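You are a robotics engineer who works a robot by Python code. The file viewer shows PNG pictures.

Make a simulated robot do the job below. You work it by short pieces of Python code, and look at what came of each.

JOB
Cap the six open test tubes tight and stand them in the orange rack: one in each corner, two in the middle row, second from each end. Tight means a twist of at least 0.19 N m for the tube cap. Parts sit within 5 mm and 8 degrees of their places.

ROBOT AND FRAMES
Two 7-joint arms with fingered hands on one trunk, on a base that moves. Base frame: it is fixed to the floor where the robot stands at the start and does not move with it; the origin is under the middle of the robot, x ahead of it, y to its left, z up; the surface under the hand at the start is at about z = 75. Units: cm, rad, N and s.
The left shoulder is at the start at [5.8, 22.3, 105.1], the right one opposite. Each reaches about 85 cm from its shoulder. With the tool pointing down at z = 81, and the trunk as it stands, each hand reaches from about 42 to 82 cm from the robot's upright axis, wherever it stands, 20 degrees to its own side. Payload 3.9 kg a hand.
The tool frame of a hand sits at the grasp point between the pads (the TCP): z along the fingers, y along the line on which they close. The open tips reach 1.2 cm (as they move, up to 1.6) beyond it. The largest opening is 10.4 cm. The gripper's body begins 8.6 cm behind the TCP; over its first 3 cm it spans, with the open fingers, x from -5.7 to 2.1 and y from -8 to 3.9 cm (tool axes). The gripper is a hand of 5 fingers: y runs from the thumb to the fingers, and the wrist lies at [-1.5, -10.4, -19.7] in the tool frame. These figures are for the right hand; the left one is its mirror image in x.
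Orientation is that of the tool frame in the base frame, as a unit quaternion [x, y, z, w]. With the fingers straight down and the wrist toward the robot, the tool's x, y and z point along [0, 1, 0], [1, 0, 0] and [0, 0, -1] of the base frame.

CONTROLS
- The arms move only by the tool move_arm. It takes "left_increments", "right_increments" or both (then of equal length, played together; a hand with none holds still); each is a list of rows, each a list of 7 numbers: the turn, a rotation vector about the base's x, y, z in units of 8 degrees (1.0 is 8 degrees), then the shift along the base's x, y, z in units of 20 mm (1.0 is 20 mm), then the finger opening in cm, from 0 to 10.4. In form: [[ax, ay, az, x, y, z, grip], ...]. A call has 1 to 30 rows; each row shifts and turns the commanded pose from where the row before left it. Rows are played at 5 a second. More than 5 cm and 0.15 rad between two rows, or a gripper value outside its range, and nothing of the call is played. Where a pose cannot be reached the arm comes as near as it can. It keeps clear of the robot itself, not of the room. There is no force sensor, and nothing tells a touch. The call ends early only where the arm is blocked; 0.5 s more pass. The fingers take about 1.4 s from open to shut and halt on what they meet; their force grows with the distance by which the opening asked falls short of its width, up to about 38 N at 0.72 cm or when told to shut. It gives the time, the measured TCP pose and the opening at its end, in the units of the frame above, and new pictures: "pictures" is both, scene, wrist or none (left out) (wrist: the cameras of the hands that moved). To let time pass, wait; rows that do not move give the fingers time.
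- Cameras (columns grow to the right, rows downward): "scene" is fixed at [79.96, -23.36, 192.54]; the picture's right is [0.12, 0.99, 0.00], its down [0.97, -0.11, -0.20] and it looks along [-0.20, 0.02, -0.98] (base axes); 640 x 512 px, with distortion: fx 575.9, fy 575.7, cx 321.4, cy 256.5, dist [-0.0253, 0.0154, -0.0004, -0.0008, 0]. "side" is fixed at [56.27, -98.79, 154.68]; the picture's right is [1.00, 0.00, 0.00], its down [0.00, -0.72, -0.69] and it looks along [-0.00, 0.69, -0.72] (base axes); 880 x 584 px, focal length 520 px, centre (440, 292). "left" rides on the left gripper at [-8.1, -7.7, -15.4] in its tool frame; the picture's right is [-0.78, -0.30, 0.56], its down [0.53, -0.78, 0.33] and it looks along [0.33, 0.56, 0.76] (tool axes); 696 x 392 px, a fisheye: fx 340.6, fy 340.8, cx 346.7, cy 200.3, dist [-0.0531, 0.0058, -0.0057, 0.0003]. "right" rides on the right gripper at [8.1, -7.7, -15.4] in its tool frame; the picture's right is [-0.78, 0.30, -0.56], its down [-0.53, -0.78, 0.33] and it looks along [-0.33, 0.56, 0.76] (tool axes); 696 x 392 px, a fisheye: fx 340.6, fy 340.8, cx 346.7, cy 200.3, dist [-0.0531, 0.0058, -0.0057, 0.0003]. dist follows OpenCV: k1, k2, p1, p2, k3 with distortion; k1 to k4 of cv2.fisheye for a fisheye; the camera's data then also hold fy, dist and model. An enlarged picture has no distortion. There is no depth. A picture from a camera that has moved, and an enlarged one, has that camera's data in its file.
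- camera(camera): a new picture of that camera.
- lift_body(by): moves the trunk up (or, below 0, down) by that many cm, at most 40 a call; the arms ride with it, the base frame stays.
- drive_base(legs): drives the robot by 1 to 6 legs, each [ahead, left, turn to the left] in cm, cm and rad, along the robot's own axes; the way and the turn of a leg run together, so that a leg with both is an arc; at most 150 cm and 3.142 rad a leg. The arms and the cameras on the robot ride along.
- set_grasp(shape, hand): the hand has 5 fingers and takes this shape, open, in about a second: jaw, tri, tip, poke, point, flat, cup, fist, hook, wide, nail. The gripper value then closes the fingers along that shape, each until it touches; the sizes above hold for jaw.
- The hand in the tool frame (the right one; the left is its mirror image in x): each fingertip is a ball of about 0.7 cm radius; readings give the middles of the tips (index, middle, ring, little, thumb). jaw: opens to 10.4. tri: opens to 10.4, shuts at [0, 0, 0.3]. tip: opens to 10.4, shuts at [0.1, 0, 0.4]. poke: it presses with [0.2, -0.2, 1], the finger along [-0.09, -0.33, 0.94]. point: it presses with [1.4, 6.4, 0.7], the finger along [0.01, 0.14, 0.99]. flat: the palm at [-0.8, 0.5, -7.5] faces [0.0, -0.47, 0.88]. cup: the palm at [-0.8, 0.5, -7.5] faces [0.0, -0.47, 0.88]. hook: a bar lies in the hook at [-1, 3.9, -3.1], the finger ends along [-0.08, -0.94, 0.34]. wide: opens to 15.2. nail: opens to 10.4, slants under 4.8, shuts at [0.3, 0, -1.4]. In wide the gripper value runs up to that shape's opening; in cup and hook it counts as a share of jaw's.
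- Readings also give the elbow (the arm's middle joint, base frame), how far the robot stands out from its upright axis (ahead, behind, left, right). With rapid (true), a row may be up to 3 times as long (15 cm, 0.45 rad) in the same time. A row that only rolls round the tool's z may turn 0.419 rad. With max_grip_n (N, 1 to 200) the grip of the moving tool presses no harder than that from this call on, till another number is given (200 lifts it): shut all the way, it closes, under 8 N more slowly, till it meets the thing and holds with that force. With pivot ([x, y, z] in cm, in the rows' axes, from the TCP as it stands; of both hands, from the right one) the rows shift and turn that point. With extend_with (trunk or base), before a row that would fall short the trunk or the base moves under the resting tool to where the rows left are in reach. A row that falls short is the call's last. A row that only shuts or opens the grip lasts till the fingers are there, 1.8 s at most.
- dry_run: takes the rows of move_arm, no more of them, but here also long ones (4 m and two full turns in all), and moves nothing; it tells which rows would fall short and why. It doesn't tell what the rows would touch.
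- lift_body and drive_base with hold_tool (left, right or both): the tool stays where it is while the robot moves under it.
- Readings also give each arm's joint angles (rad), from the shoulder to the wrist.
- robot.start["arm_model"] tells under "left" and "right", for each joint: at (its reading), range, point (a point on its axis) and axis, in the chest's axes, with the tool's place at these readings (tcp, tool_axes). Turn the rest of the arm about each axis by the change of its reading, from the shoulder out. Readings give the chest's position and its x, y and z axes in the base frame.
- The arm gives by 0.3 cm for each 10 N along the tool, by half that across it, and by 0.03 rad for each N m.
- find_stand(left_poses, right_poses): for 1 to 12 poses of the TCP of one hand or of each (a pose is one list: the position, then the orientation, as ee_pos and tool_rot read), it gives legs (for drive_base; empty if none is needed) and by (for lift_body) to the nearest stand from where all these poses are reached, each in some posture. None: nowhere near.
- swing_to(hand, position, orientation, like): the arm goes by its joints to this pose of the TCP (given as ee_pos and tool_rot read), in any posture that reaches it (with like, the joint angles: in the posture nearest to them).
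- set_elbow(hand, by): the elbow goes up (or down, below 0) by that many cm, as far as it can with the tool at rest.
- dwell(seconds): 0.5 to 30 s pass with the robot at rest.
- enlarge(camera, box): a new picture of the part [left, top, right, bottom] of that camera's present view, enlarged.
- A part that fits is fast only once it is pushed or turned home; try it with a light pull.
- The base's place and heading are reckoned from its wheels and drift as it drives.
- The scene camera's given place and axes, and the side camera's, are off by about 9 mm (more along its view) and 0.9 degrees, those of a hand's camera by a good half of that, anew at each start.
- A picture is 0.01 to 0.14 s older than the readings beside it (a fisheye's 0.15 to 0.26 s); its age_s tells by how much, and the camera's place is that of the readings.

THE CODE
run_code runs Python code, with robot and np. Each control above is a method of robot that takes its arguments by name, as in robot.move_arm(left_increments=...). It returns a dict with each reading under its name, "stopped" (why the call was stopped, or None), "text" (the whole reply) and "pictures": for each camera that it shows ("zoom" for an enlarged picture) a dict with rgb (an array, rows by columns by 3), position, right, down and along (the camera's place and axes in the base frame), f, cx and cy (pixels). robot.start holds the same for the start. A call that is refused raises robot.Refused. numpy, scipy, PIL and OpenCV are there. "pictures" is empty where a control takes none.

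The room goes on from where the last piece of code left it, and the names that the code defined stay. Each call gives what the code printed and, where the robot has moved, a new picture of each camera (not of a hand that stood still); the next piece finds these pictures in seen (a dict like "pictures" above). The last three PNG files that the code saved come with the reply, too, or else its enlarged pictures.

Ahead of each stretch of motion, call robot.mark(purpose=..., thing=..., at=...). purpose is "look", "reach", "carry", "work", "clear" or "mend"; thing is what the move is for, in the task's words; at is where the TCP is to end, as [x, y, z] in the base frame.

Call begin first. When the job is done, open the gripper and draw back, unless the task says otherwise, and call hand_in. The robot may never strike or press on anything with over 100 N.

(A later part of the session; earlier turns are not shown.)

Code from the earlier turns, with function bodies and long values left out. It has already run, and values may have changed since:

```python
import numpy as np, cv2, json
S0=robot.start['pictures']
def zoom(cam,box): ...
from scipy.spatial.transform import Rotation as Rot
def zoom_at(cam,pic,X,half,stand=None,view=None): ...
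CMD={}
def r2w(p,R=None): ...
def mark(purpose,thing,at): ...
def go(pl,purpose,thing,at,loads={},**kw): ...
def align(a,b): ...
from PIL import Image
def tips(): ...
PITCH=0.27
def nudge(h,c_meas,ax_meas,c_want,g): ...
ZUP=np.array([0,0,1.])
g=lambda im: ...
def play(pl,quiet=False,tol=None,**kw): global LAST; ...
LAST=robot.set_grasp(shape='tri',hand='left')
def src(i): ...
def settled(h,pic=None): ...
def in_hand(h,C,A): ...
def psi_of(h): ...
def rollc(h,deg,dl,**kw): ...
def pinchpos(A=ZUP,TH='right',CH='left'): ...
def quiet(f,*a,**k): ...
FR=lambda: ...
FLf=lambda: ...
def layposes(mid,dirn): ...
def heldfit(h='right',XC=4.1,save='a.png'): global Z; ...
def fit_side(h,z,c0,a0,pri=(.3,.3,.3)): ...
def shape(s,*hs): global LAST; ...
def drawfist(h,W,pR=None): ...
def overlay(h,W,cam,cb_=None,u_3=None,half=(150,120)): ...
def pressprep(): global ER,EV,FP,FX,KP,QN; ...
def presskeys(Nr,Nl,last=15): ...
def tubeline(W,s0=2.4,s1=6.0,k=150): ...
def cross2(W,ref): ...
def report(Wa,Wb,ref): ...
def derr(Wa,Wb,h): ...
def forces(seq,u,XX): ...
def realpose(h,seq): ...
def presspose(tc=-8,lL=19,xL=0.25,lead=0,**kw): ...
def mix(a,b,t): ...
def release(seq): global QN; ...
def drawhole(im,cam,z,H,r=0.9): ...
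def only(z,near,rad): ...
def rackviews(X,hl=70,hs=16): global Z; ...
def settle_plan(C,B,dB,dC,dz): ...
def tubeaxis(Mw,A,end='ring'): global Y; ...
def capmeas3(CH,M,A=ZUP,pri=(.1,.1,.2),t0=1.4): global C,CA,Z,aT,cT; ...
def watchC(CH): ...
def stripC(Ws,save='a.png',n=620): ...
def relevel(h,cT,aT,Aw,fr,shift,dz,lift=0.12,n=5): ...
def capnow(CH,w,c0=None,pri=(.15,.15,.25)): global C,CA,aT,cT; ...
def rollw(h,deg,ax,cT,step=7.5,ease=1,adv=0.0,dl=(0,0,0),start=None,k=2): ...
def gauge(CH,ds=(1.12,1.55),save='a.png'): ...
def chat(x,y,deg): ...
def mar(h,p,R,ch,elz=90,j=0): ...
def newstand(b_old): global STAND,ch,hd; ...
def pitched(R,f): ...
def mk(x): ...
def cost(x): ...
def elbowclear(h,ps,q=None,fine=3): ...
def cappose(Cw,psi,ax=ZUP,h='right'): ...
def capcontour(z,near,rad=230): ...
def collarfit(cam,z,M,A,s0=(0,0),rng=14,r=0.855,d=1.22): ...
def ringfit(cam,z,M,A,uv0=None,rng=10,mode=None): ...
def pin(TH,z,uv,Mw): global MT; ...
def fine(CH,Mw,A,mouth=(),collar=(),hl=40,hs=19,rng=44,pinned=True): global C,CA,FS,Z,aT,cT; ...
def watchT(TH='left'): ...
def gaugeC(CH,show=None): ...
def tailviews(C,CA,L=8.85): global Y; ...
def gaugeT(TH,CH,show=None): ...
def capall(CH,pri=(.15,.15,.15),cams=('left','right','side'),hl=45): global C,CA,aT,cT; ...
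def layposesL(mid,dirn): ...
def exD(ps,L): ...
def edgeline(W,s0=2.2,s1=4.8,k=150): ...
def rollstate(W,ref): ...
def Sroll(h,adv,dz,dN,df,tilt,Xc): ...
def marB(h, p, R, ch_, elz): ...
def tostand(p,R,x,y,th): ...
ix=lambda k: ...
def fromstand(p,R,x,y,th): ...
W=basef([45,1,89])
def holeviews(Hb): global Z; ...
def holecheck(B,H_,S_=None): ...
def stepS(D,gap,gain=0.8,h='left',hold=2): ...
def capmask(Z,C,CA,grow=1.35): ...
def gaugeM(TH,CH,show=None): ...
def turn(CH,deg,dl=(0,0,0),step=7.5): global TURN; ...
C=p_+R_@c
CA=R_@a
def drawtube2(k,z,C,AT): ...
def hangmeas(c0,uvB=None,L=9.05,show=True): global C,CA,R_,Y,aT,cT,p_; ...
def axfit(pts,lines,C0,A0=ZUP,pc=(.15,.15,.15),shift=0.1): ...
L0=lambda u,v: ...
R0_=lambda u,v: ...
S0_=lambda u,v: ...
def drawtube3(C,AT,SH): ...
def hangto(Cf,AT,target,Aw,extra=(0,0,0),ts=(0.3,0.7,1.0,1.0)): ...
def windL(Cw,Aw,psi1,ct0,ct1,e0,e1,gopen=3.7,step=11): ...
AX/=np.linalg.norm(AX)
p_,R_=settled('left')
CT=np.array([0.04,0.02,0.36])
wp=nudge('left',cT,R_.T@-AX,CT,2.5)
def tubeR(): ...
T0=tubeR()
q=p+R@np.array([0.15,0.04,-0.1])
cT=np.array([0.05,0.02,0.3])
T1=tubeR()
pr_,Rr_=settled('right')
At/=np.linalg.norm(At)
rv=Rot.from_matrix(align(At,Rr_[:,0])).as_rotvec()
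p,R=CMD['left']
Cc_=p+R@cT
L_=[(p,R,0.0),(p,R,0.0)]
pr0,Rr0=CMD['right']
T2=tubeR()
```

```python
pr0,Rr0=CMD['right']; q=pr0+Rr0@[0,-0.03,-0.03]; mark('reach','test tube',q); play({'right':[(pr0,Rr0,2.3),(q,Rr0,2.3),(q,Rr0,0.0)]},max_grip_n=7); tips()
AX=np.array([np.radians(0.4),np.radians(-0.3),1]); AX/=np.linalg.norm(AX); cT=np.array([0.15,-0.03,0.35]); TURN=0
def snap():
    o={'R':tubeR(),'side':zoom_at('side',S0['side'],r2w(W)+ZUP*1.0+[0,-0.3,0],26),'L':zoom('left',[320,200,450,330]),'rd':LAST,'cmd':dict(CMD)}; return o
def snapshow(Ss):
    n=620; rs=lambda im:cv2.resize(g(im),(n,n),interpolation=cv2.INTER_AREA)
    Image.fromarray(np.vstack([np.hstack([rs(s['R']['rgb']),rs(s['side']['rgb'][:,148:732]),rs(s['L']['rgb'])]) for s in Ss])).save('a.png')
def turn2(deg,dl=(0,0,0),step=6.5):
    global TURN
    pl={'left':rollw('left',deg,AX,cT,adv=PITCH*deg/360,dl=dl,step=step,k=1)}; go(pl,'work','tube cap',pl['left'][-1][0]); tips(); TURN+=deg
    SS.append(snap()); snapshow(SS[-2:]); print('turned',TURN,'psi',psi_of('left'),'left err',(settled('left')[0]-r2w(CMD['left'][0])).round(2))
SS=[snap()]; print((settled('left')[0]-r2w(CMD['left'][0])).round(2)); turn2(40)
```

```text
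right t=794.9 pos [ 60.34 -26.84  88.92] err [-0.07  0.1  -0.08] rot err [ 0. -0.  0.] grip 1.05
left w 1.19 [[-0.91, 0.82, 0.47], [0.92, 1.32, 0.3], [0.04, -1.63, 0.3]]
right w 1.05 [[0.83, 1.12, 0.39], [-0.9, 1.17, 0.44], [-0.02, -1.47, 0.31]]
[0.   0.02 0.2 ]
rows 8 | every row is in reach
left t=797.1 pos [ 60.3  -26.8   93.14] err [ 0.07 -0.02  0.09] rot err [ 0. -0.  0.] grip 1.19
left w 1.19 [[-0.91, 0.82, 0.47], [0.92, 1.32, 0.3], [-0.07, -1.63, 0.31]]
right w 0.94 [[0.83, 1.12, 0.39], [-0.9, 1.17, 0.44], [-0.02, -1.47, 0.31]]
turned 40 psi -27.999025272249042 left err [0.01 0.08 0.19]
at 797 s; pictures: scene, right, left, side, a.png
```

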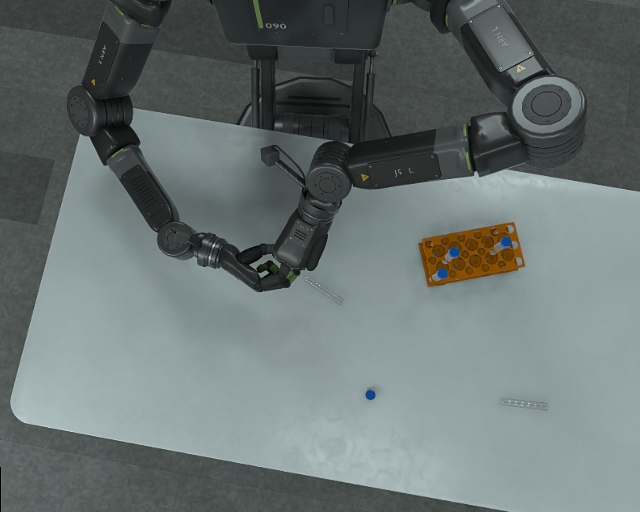

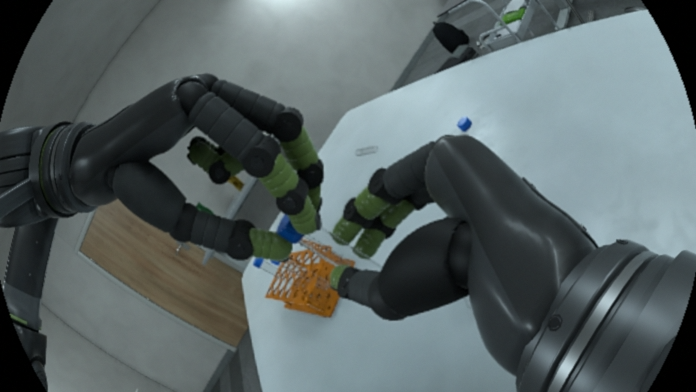

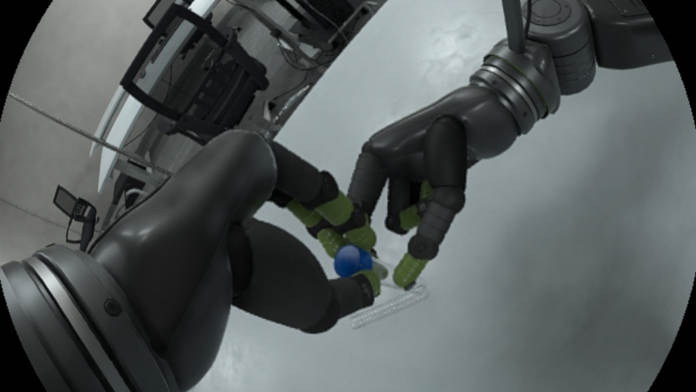

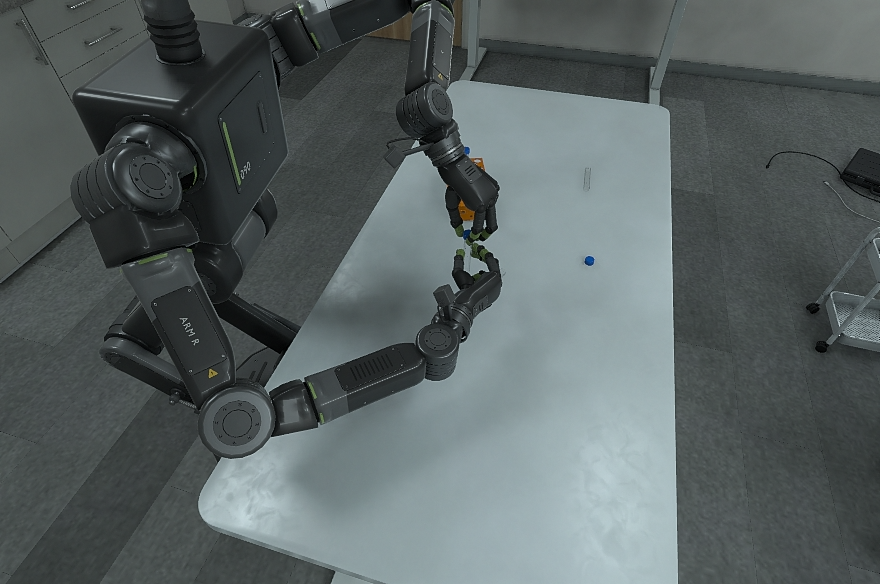

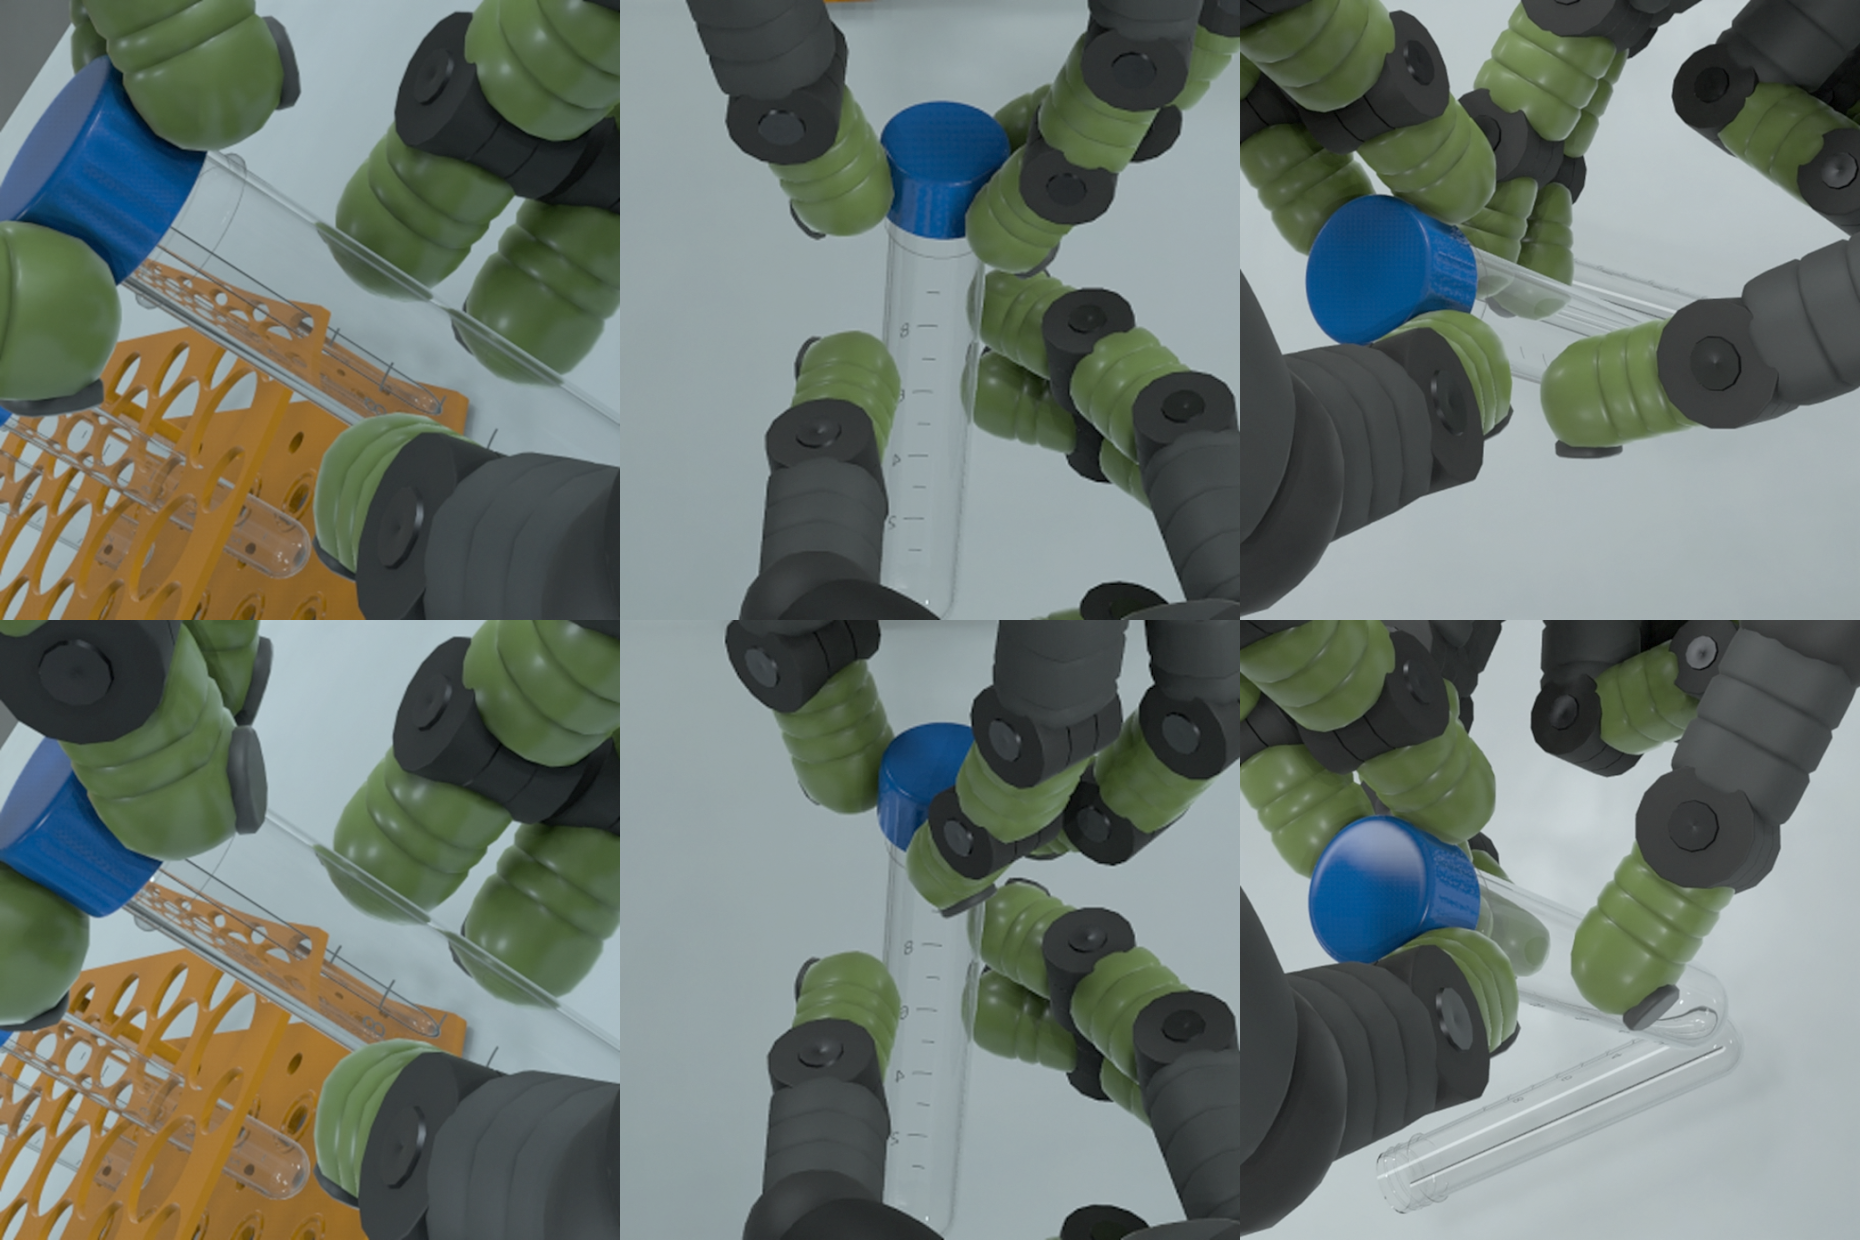

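```python
import inspect
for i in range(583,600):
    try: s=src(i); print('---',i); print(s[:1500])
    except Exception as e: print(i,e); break
print(AX,cT,psi_of('left'),LAST['left_joint angles'] if 'left_joint angles' in LAST else LAST.keys())
snapshow(SS[-2:])
```

```text
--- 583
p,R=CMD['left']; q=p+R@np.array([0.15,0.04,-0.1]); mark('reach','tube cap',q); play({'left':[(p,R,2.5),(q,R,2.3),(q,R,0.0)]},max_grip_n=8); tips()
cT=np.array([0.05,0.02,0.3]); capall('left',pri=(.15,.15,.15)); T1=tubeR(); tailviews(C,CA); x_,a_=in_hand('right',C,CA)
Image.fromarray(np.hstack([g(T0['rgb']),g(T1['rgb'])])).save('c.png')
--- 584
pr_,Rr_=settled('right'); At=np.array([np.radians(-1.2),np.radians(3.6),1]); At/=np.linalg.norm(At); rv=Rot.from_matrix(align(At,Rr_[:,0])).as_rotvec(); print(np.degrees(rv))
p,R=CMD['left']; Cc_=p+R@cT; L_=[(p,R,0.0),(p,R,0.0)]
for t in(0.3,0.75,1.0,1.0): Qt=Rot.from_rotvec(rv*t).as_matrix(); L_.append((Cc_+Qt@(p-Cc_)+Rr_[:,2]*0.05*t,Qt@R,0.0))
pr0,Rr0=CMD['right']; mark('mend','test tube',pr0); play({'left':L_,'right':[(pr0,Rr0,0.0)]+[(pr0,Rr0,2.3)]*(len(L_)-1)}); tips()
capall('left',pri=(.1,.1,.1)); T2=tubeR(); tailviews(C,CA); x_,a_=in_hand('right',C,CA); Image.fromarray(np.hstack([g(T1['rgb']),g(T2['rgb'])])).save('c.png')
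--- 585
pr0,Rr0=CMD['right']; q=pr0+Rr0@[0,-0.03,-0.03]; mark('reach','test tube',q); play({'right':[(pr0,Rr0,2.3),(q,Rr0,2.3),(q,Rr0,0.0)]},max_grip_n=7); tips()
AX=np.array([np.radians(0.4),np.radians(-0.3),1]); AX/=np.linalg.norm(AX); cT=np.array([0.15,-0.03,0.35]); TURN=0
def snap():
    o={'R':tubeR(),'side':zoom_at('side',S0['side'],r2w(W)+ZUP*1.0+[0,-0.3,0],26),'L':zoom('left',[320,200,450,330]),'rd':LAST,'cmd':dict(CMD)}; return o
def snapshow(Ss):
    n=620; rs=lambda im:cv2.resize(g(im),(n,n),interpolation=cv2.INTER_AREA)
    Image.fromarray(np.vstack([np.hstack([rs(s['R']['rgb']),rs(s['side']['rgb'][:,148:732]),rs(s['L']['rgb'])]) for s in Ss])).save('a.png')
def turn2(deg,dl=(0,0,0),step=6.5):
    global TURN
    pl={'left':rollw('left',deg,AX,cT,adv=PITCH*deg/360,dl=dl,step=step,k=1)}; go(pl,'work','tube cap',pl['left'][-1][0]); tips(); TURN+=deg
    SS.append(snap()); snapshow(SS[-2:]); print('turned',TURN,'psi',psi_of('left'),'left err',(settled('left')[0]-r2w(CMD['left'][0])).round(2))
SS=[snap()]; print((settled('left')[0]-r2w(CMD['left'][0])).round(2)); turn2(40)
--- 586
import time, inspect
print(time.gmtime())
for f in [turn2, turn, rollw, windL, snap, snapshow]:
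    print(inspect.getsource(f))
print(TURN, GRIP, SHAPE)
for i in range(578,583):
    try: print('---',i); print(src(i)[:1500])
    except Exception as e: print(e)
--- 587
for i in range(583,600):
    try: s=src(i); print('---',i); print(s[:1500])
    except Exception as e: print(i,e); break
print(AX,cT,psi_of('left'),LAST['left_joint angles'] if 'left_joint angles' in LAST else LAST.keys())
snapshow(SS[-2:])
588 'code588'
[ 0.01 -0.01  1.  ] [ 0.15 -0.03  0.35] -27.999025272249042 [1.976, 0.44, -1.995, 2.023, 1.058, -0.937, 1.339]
at 797 s; pictures: a.png
```

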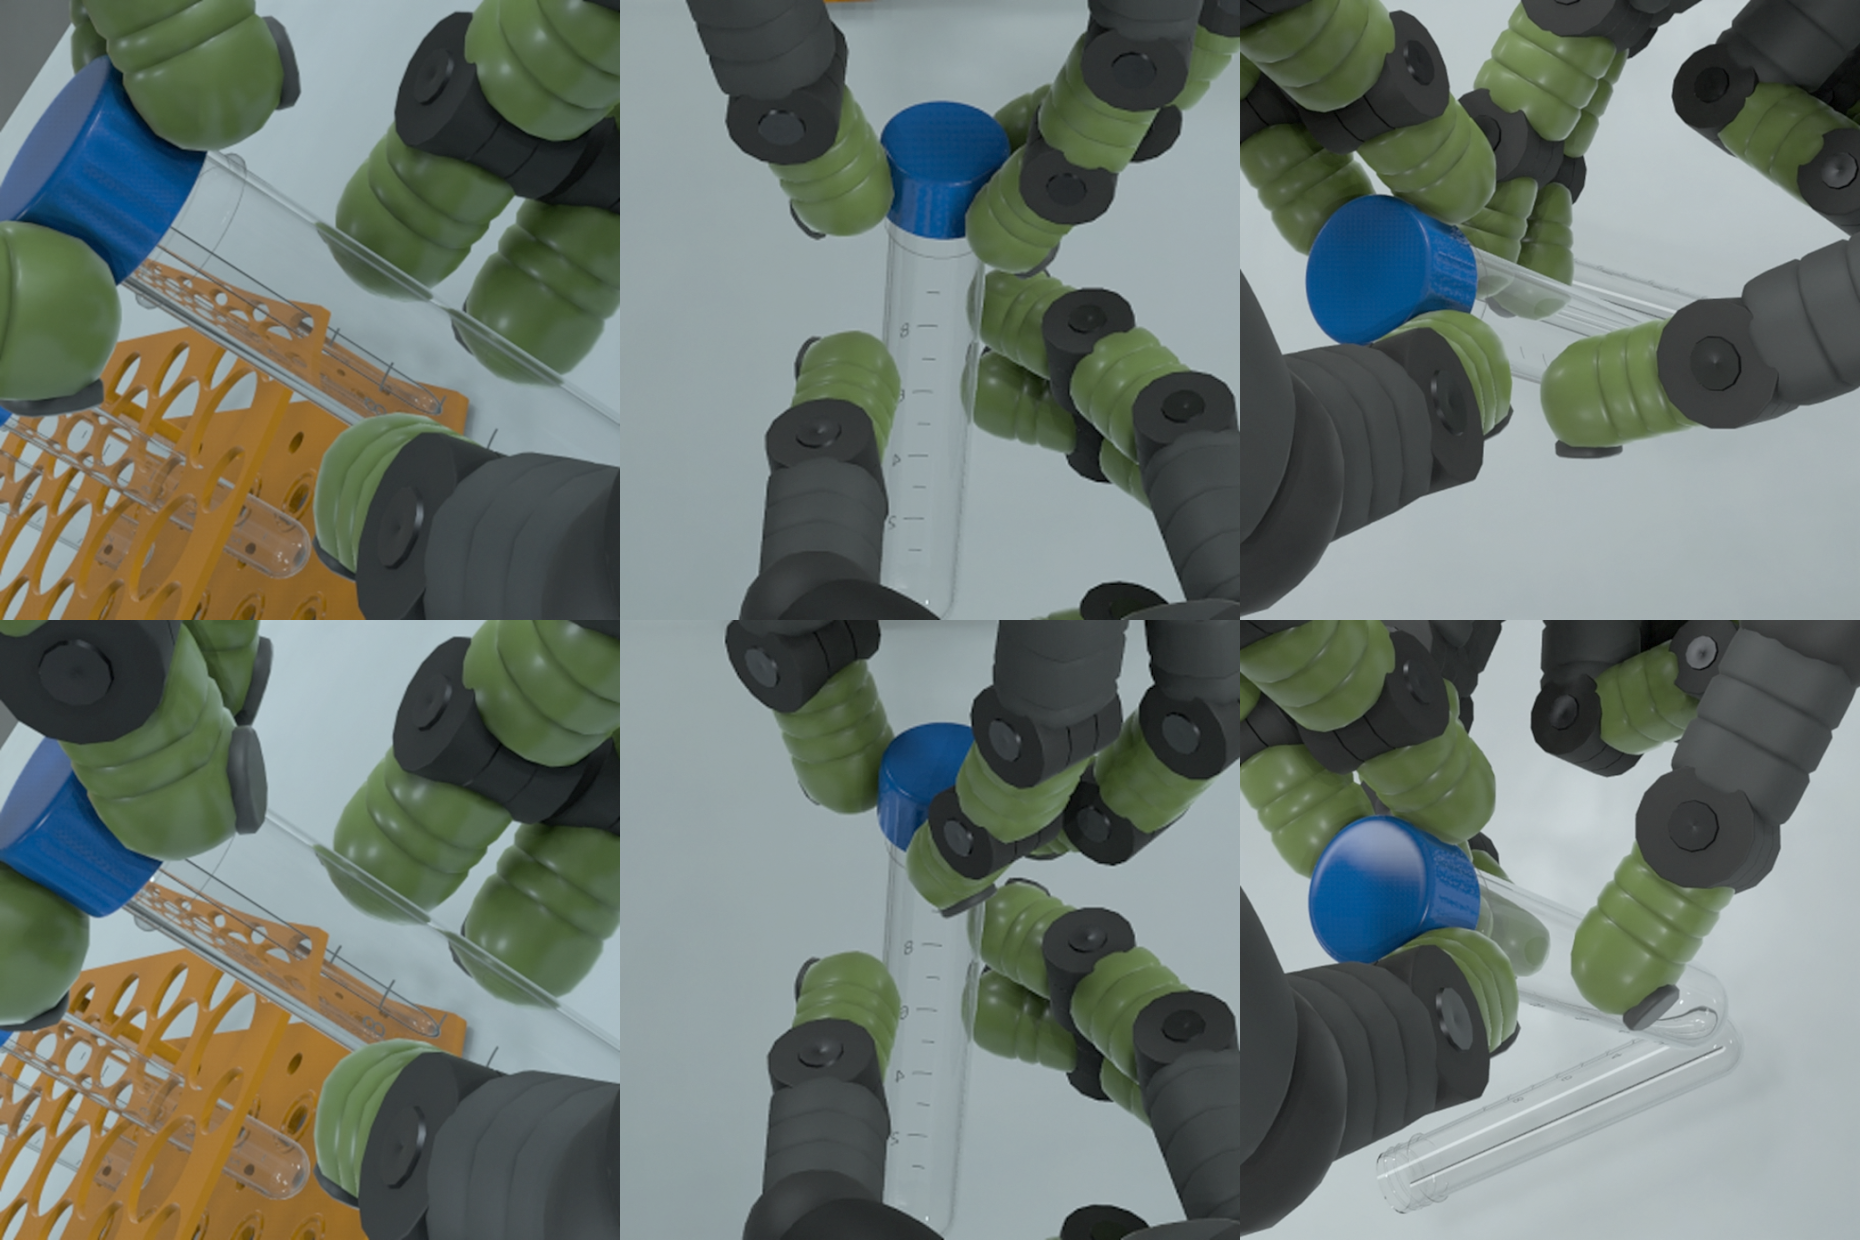

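```python
print('before',settled('left')[0], (settled('left')[0]-r2w(CMD['left'][0])).round(2))
turn2(35,dl=(0,-0.04,0.06)); print(settled('left')[0]+settled('left')[1]@cT)
```

```text
before [ 60.48 -26.8   93.24] [0.01 0.08 0.19]
rows 7 | every row is in reach
left t=799.0 pos [ 60.31 -26.71  93.22] err [0.14 0.04 0.13] rot err [-0.   -0.01 -0.  ] grip 1.18
left w 1.18 [[-0.87, 0.87, 0.43], [0.92, 1.32, 0.3], [-0.07, -1.63, 0.31]]
right w 0.93 [[0.83, 1.12, 0.39], [-0.9, 1.17, 0.44], [-0.02, -1.47, 0.31]]
turned 75 psi -62.99749893677232 left err [0.06 0.27 0.25]
[ 60.6  -26.51  92.99]
at 799 s; pictures: scene, left, side, a.png
```

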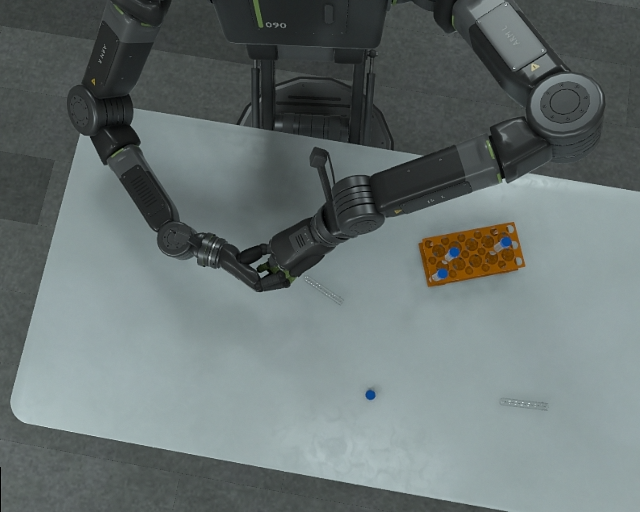

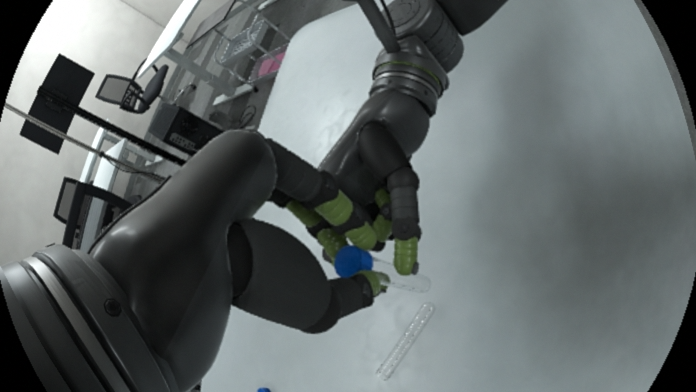

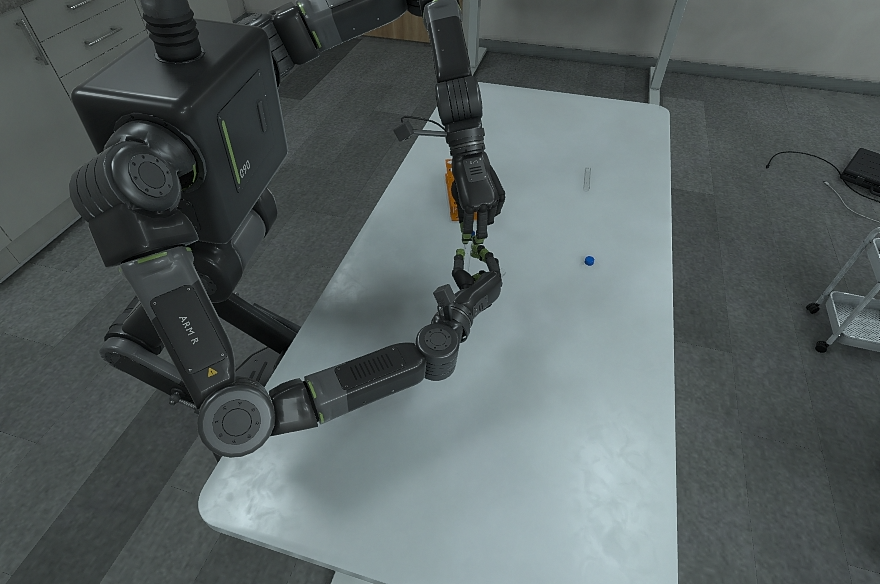

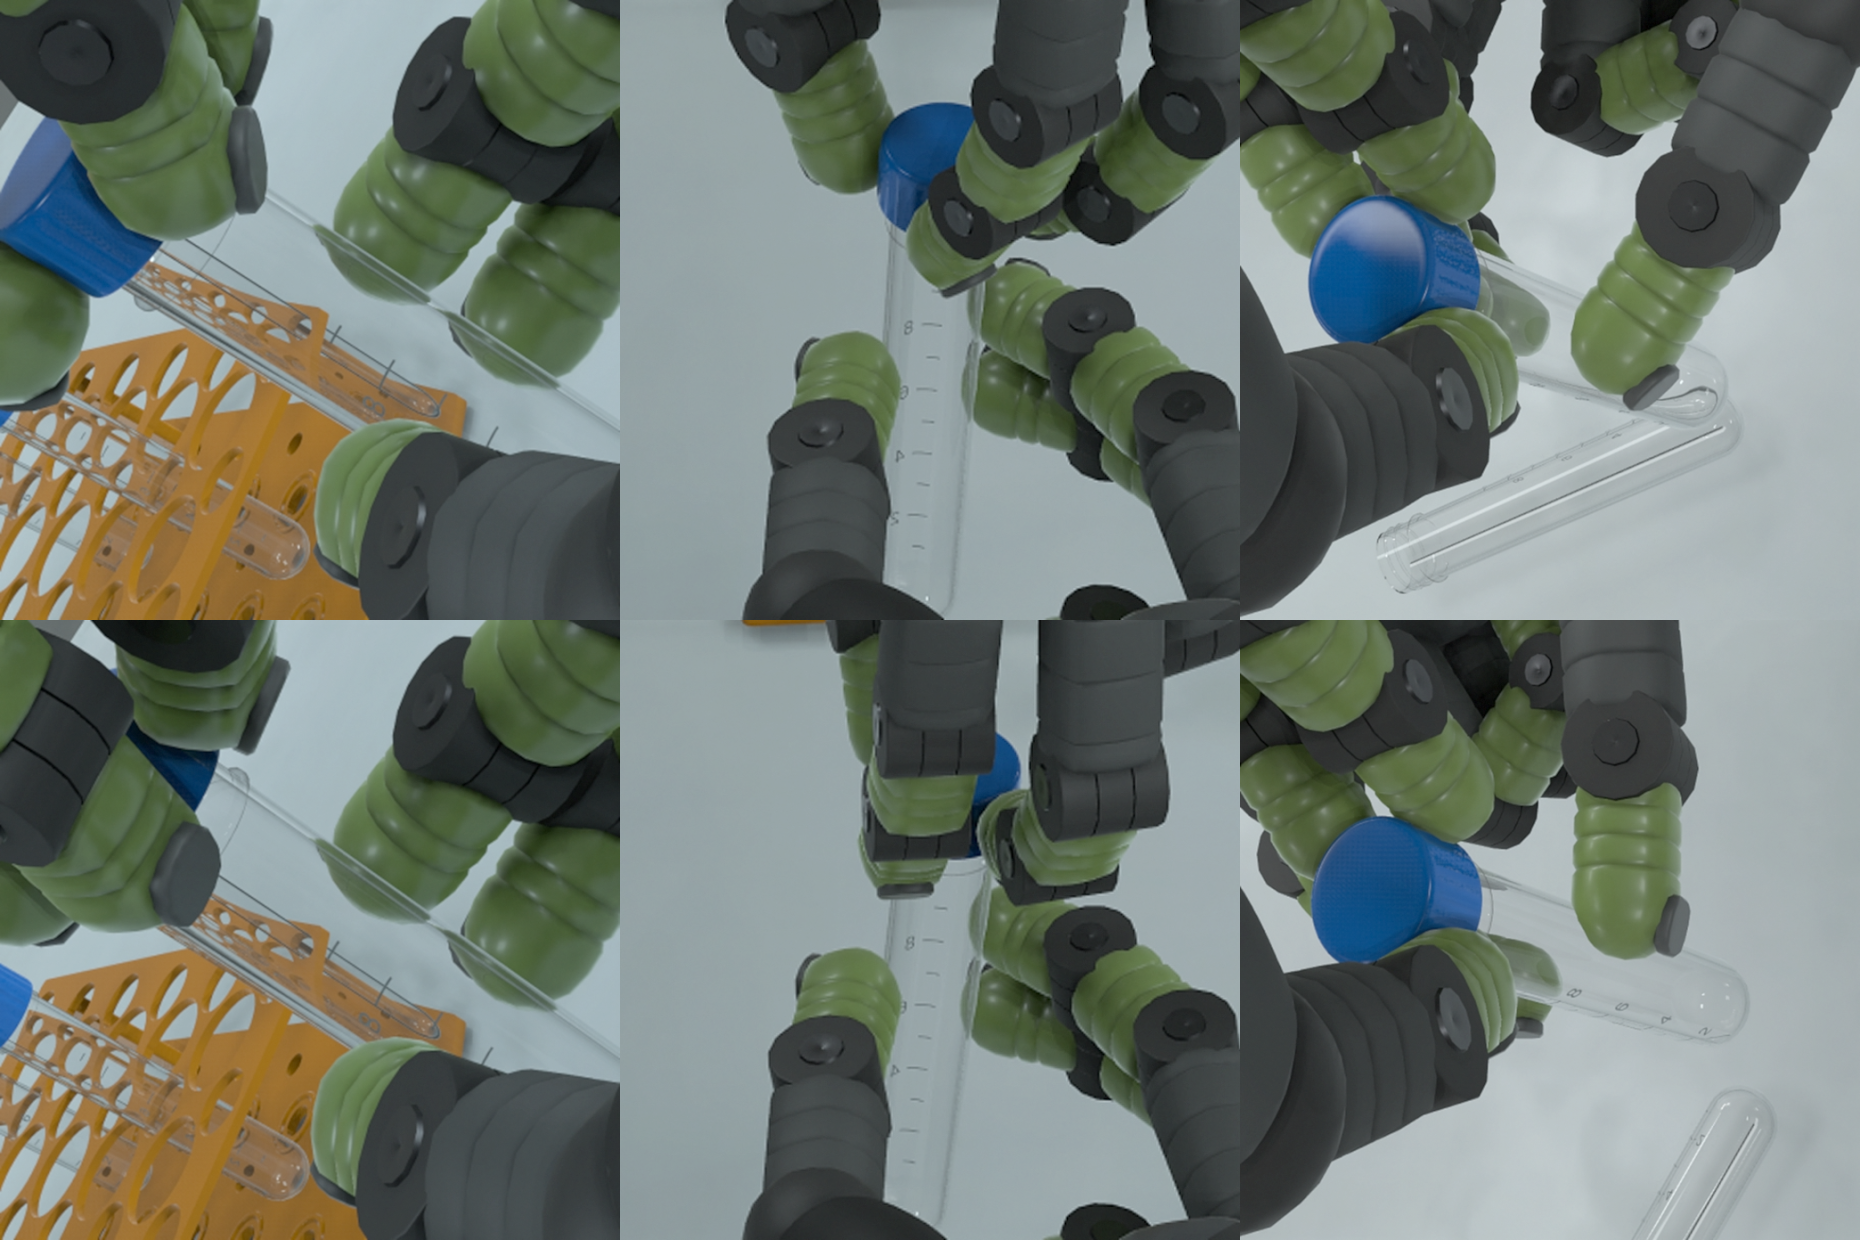

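```python
turn2(35,dl=(-0.04,-0.04,0.04)); print(settled('left')[0]+settled('left')[1]@cT, LAST['left_joint angles'])
```

```text
rows 7 | every row is in reach
left t=800.8 pos [ 60.19 -26.65  93.16] err [0.08 0.05 0.06] rot err [-0. -0.  0.] grip 1.16
left w 1.16 [[-0.87, 0.87, 0.43], [0.92, 1.32, 0.3], [0.06, -1.58, 0.33]]
right w 0.93 [[0.83, 1.12, 0.39], [-0.9, 1.17, 0.44], [-0.02, -1.47, 0.31]]
turned 110 psi -97.9955470208563 left err [0.04 0.27 0.11]
[ 60.55 -26.55  92.86] [1.728, 0.515, -1.735, 1.627, 2.091, -0.935, -0.782]
at 801 s; pictures: scene, left, side, a.png
```

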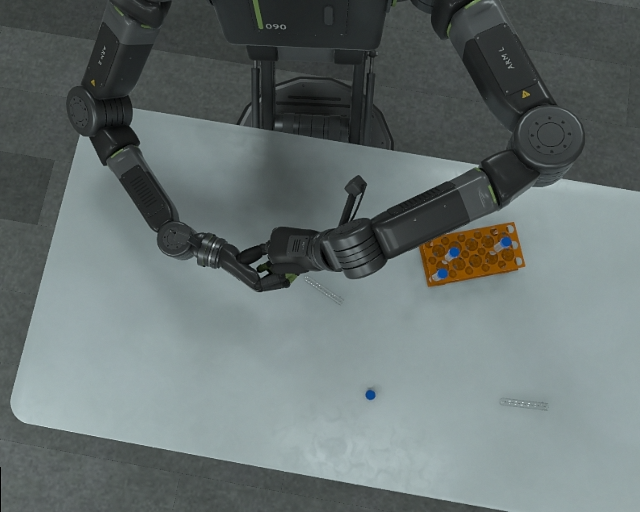

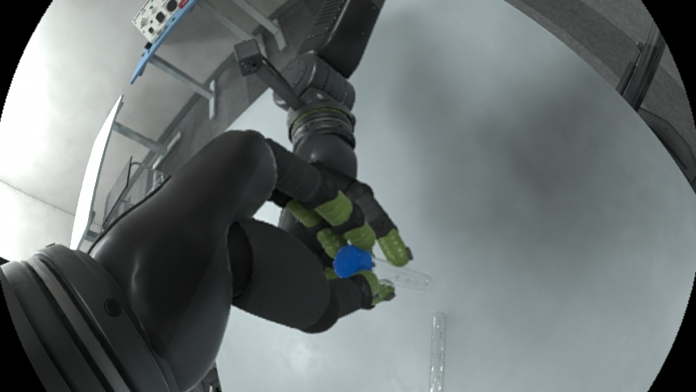

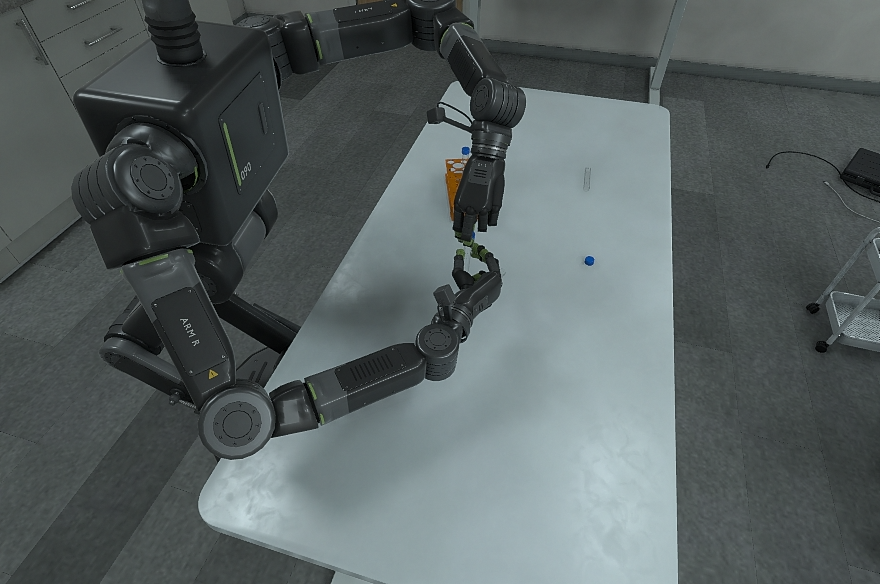

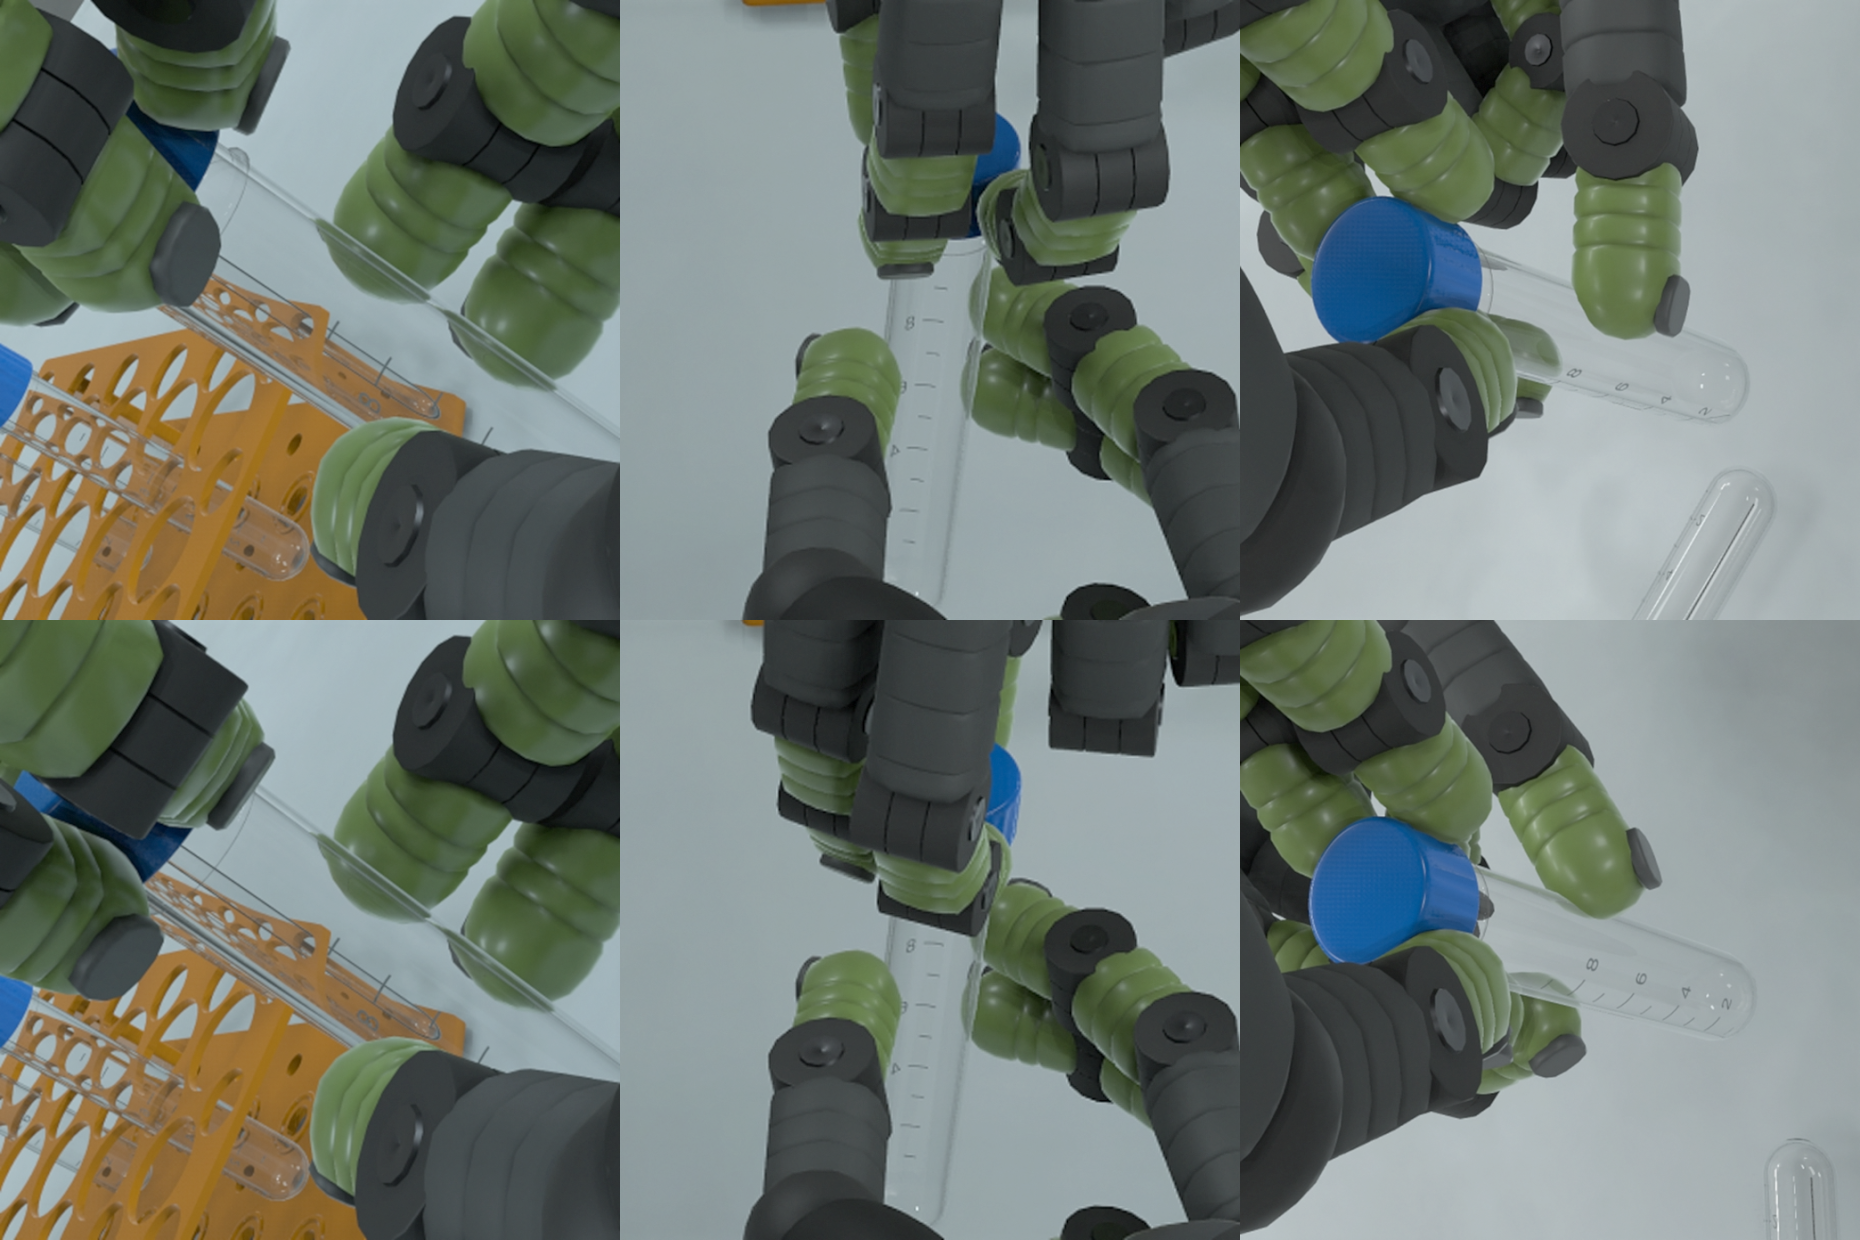

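```python
turn2(55,dl=(-0.08,-0.02,0.02)); print(settled('left')[0]+settled('left')[1]@cT, LAST['left_joint angles'])
```

```text
rows 10 | every row is in reach
left t=803.1 pos [ 60.15 -26.43  92.93] err [ 0.04  0.17 -0.15] rot err [-0.    0.01 -0.  ] grip 1.16
left w 1.16 [[-0.87, 0.87, 0.43], [0.86, 1.33, 0.39], [0.06, -1.58, 0.33]]
right w 1.11 [[0.83, 1.12, 0.39], [-0.9, 1.17, 0.44], [-0.05, -1.37, 0.24]]
turned 165 psi -152.99437708825323 left err [0.14 0.1  0.12]
[ 60.56 -26.74  92.85] [1.637, 0.209, -1.628, 1.134, 2.253, -1.637, -1.738]
at 803 s; pictures: scene, left, side, a.png
```

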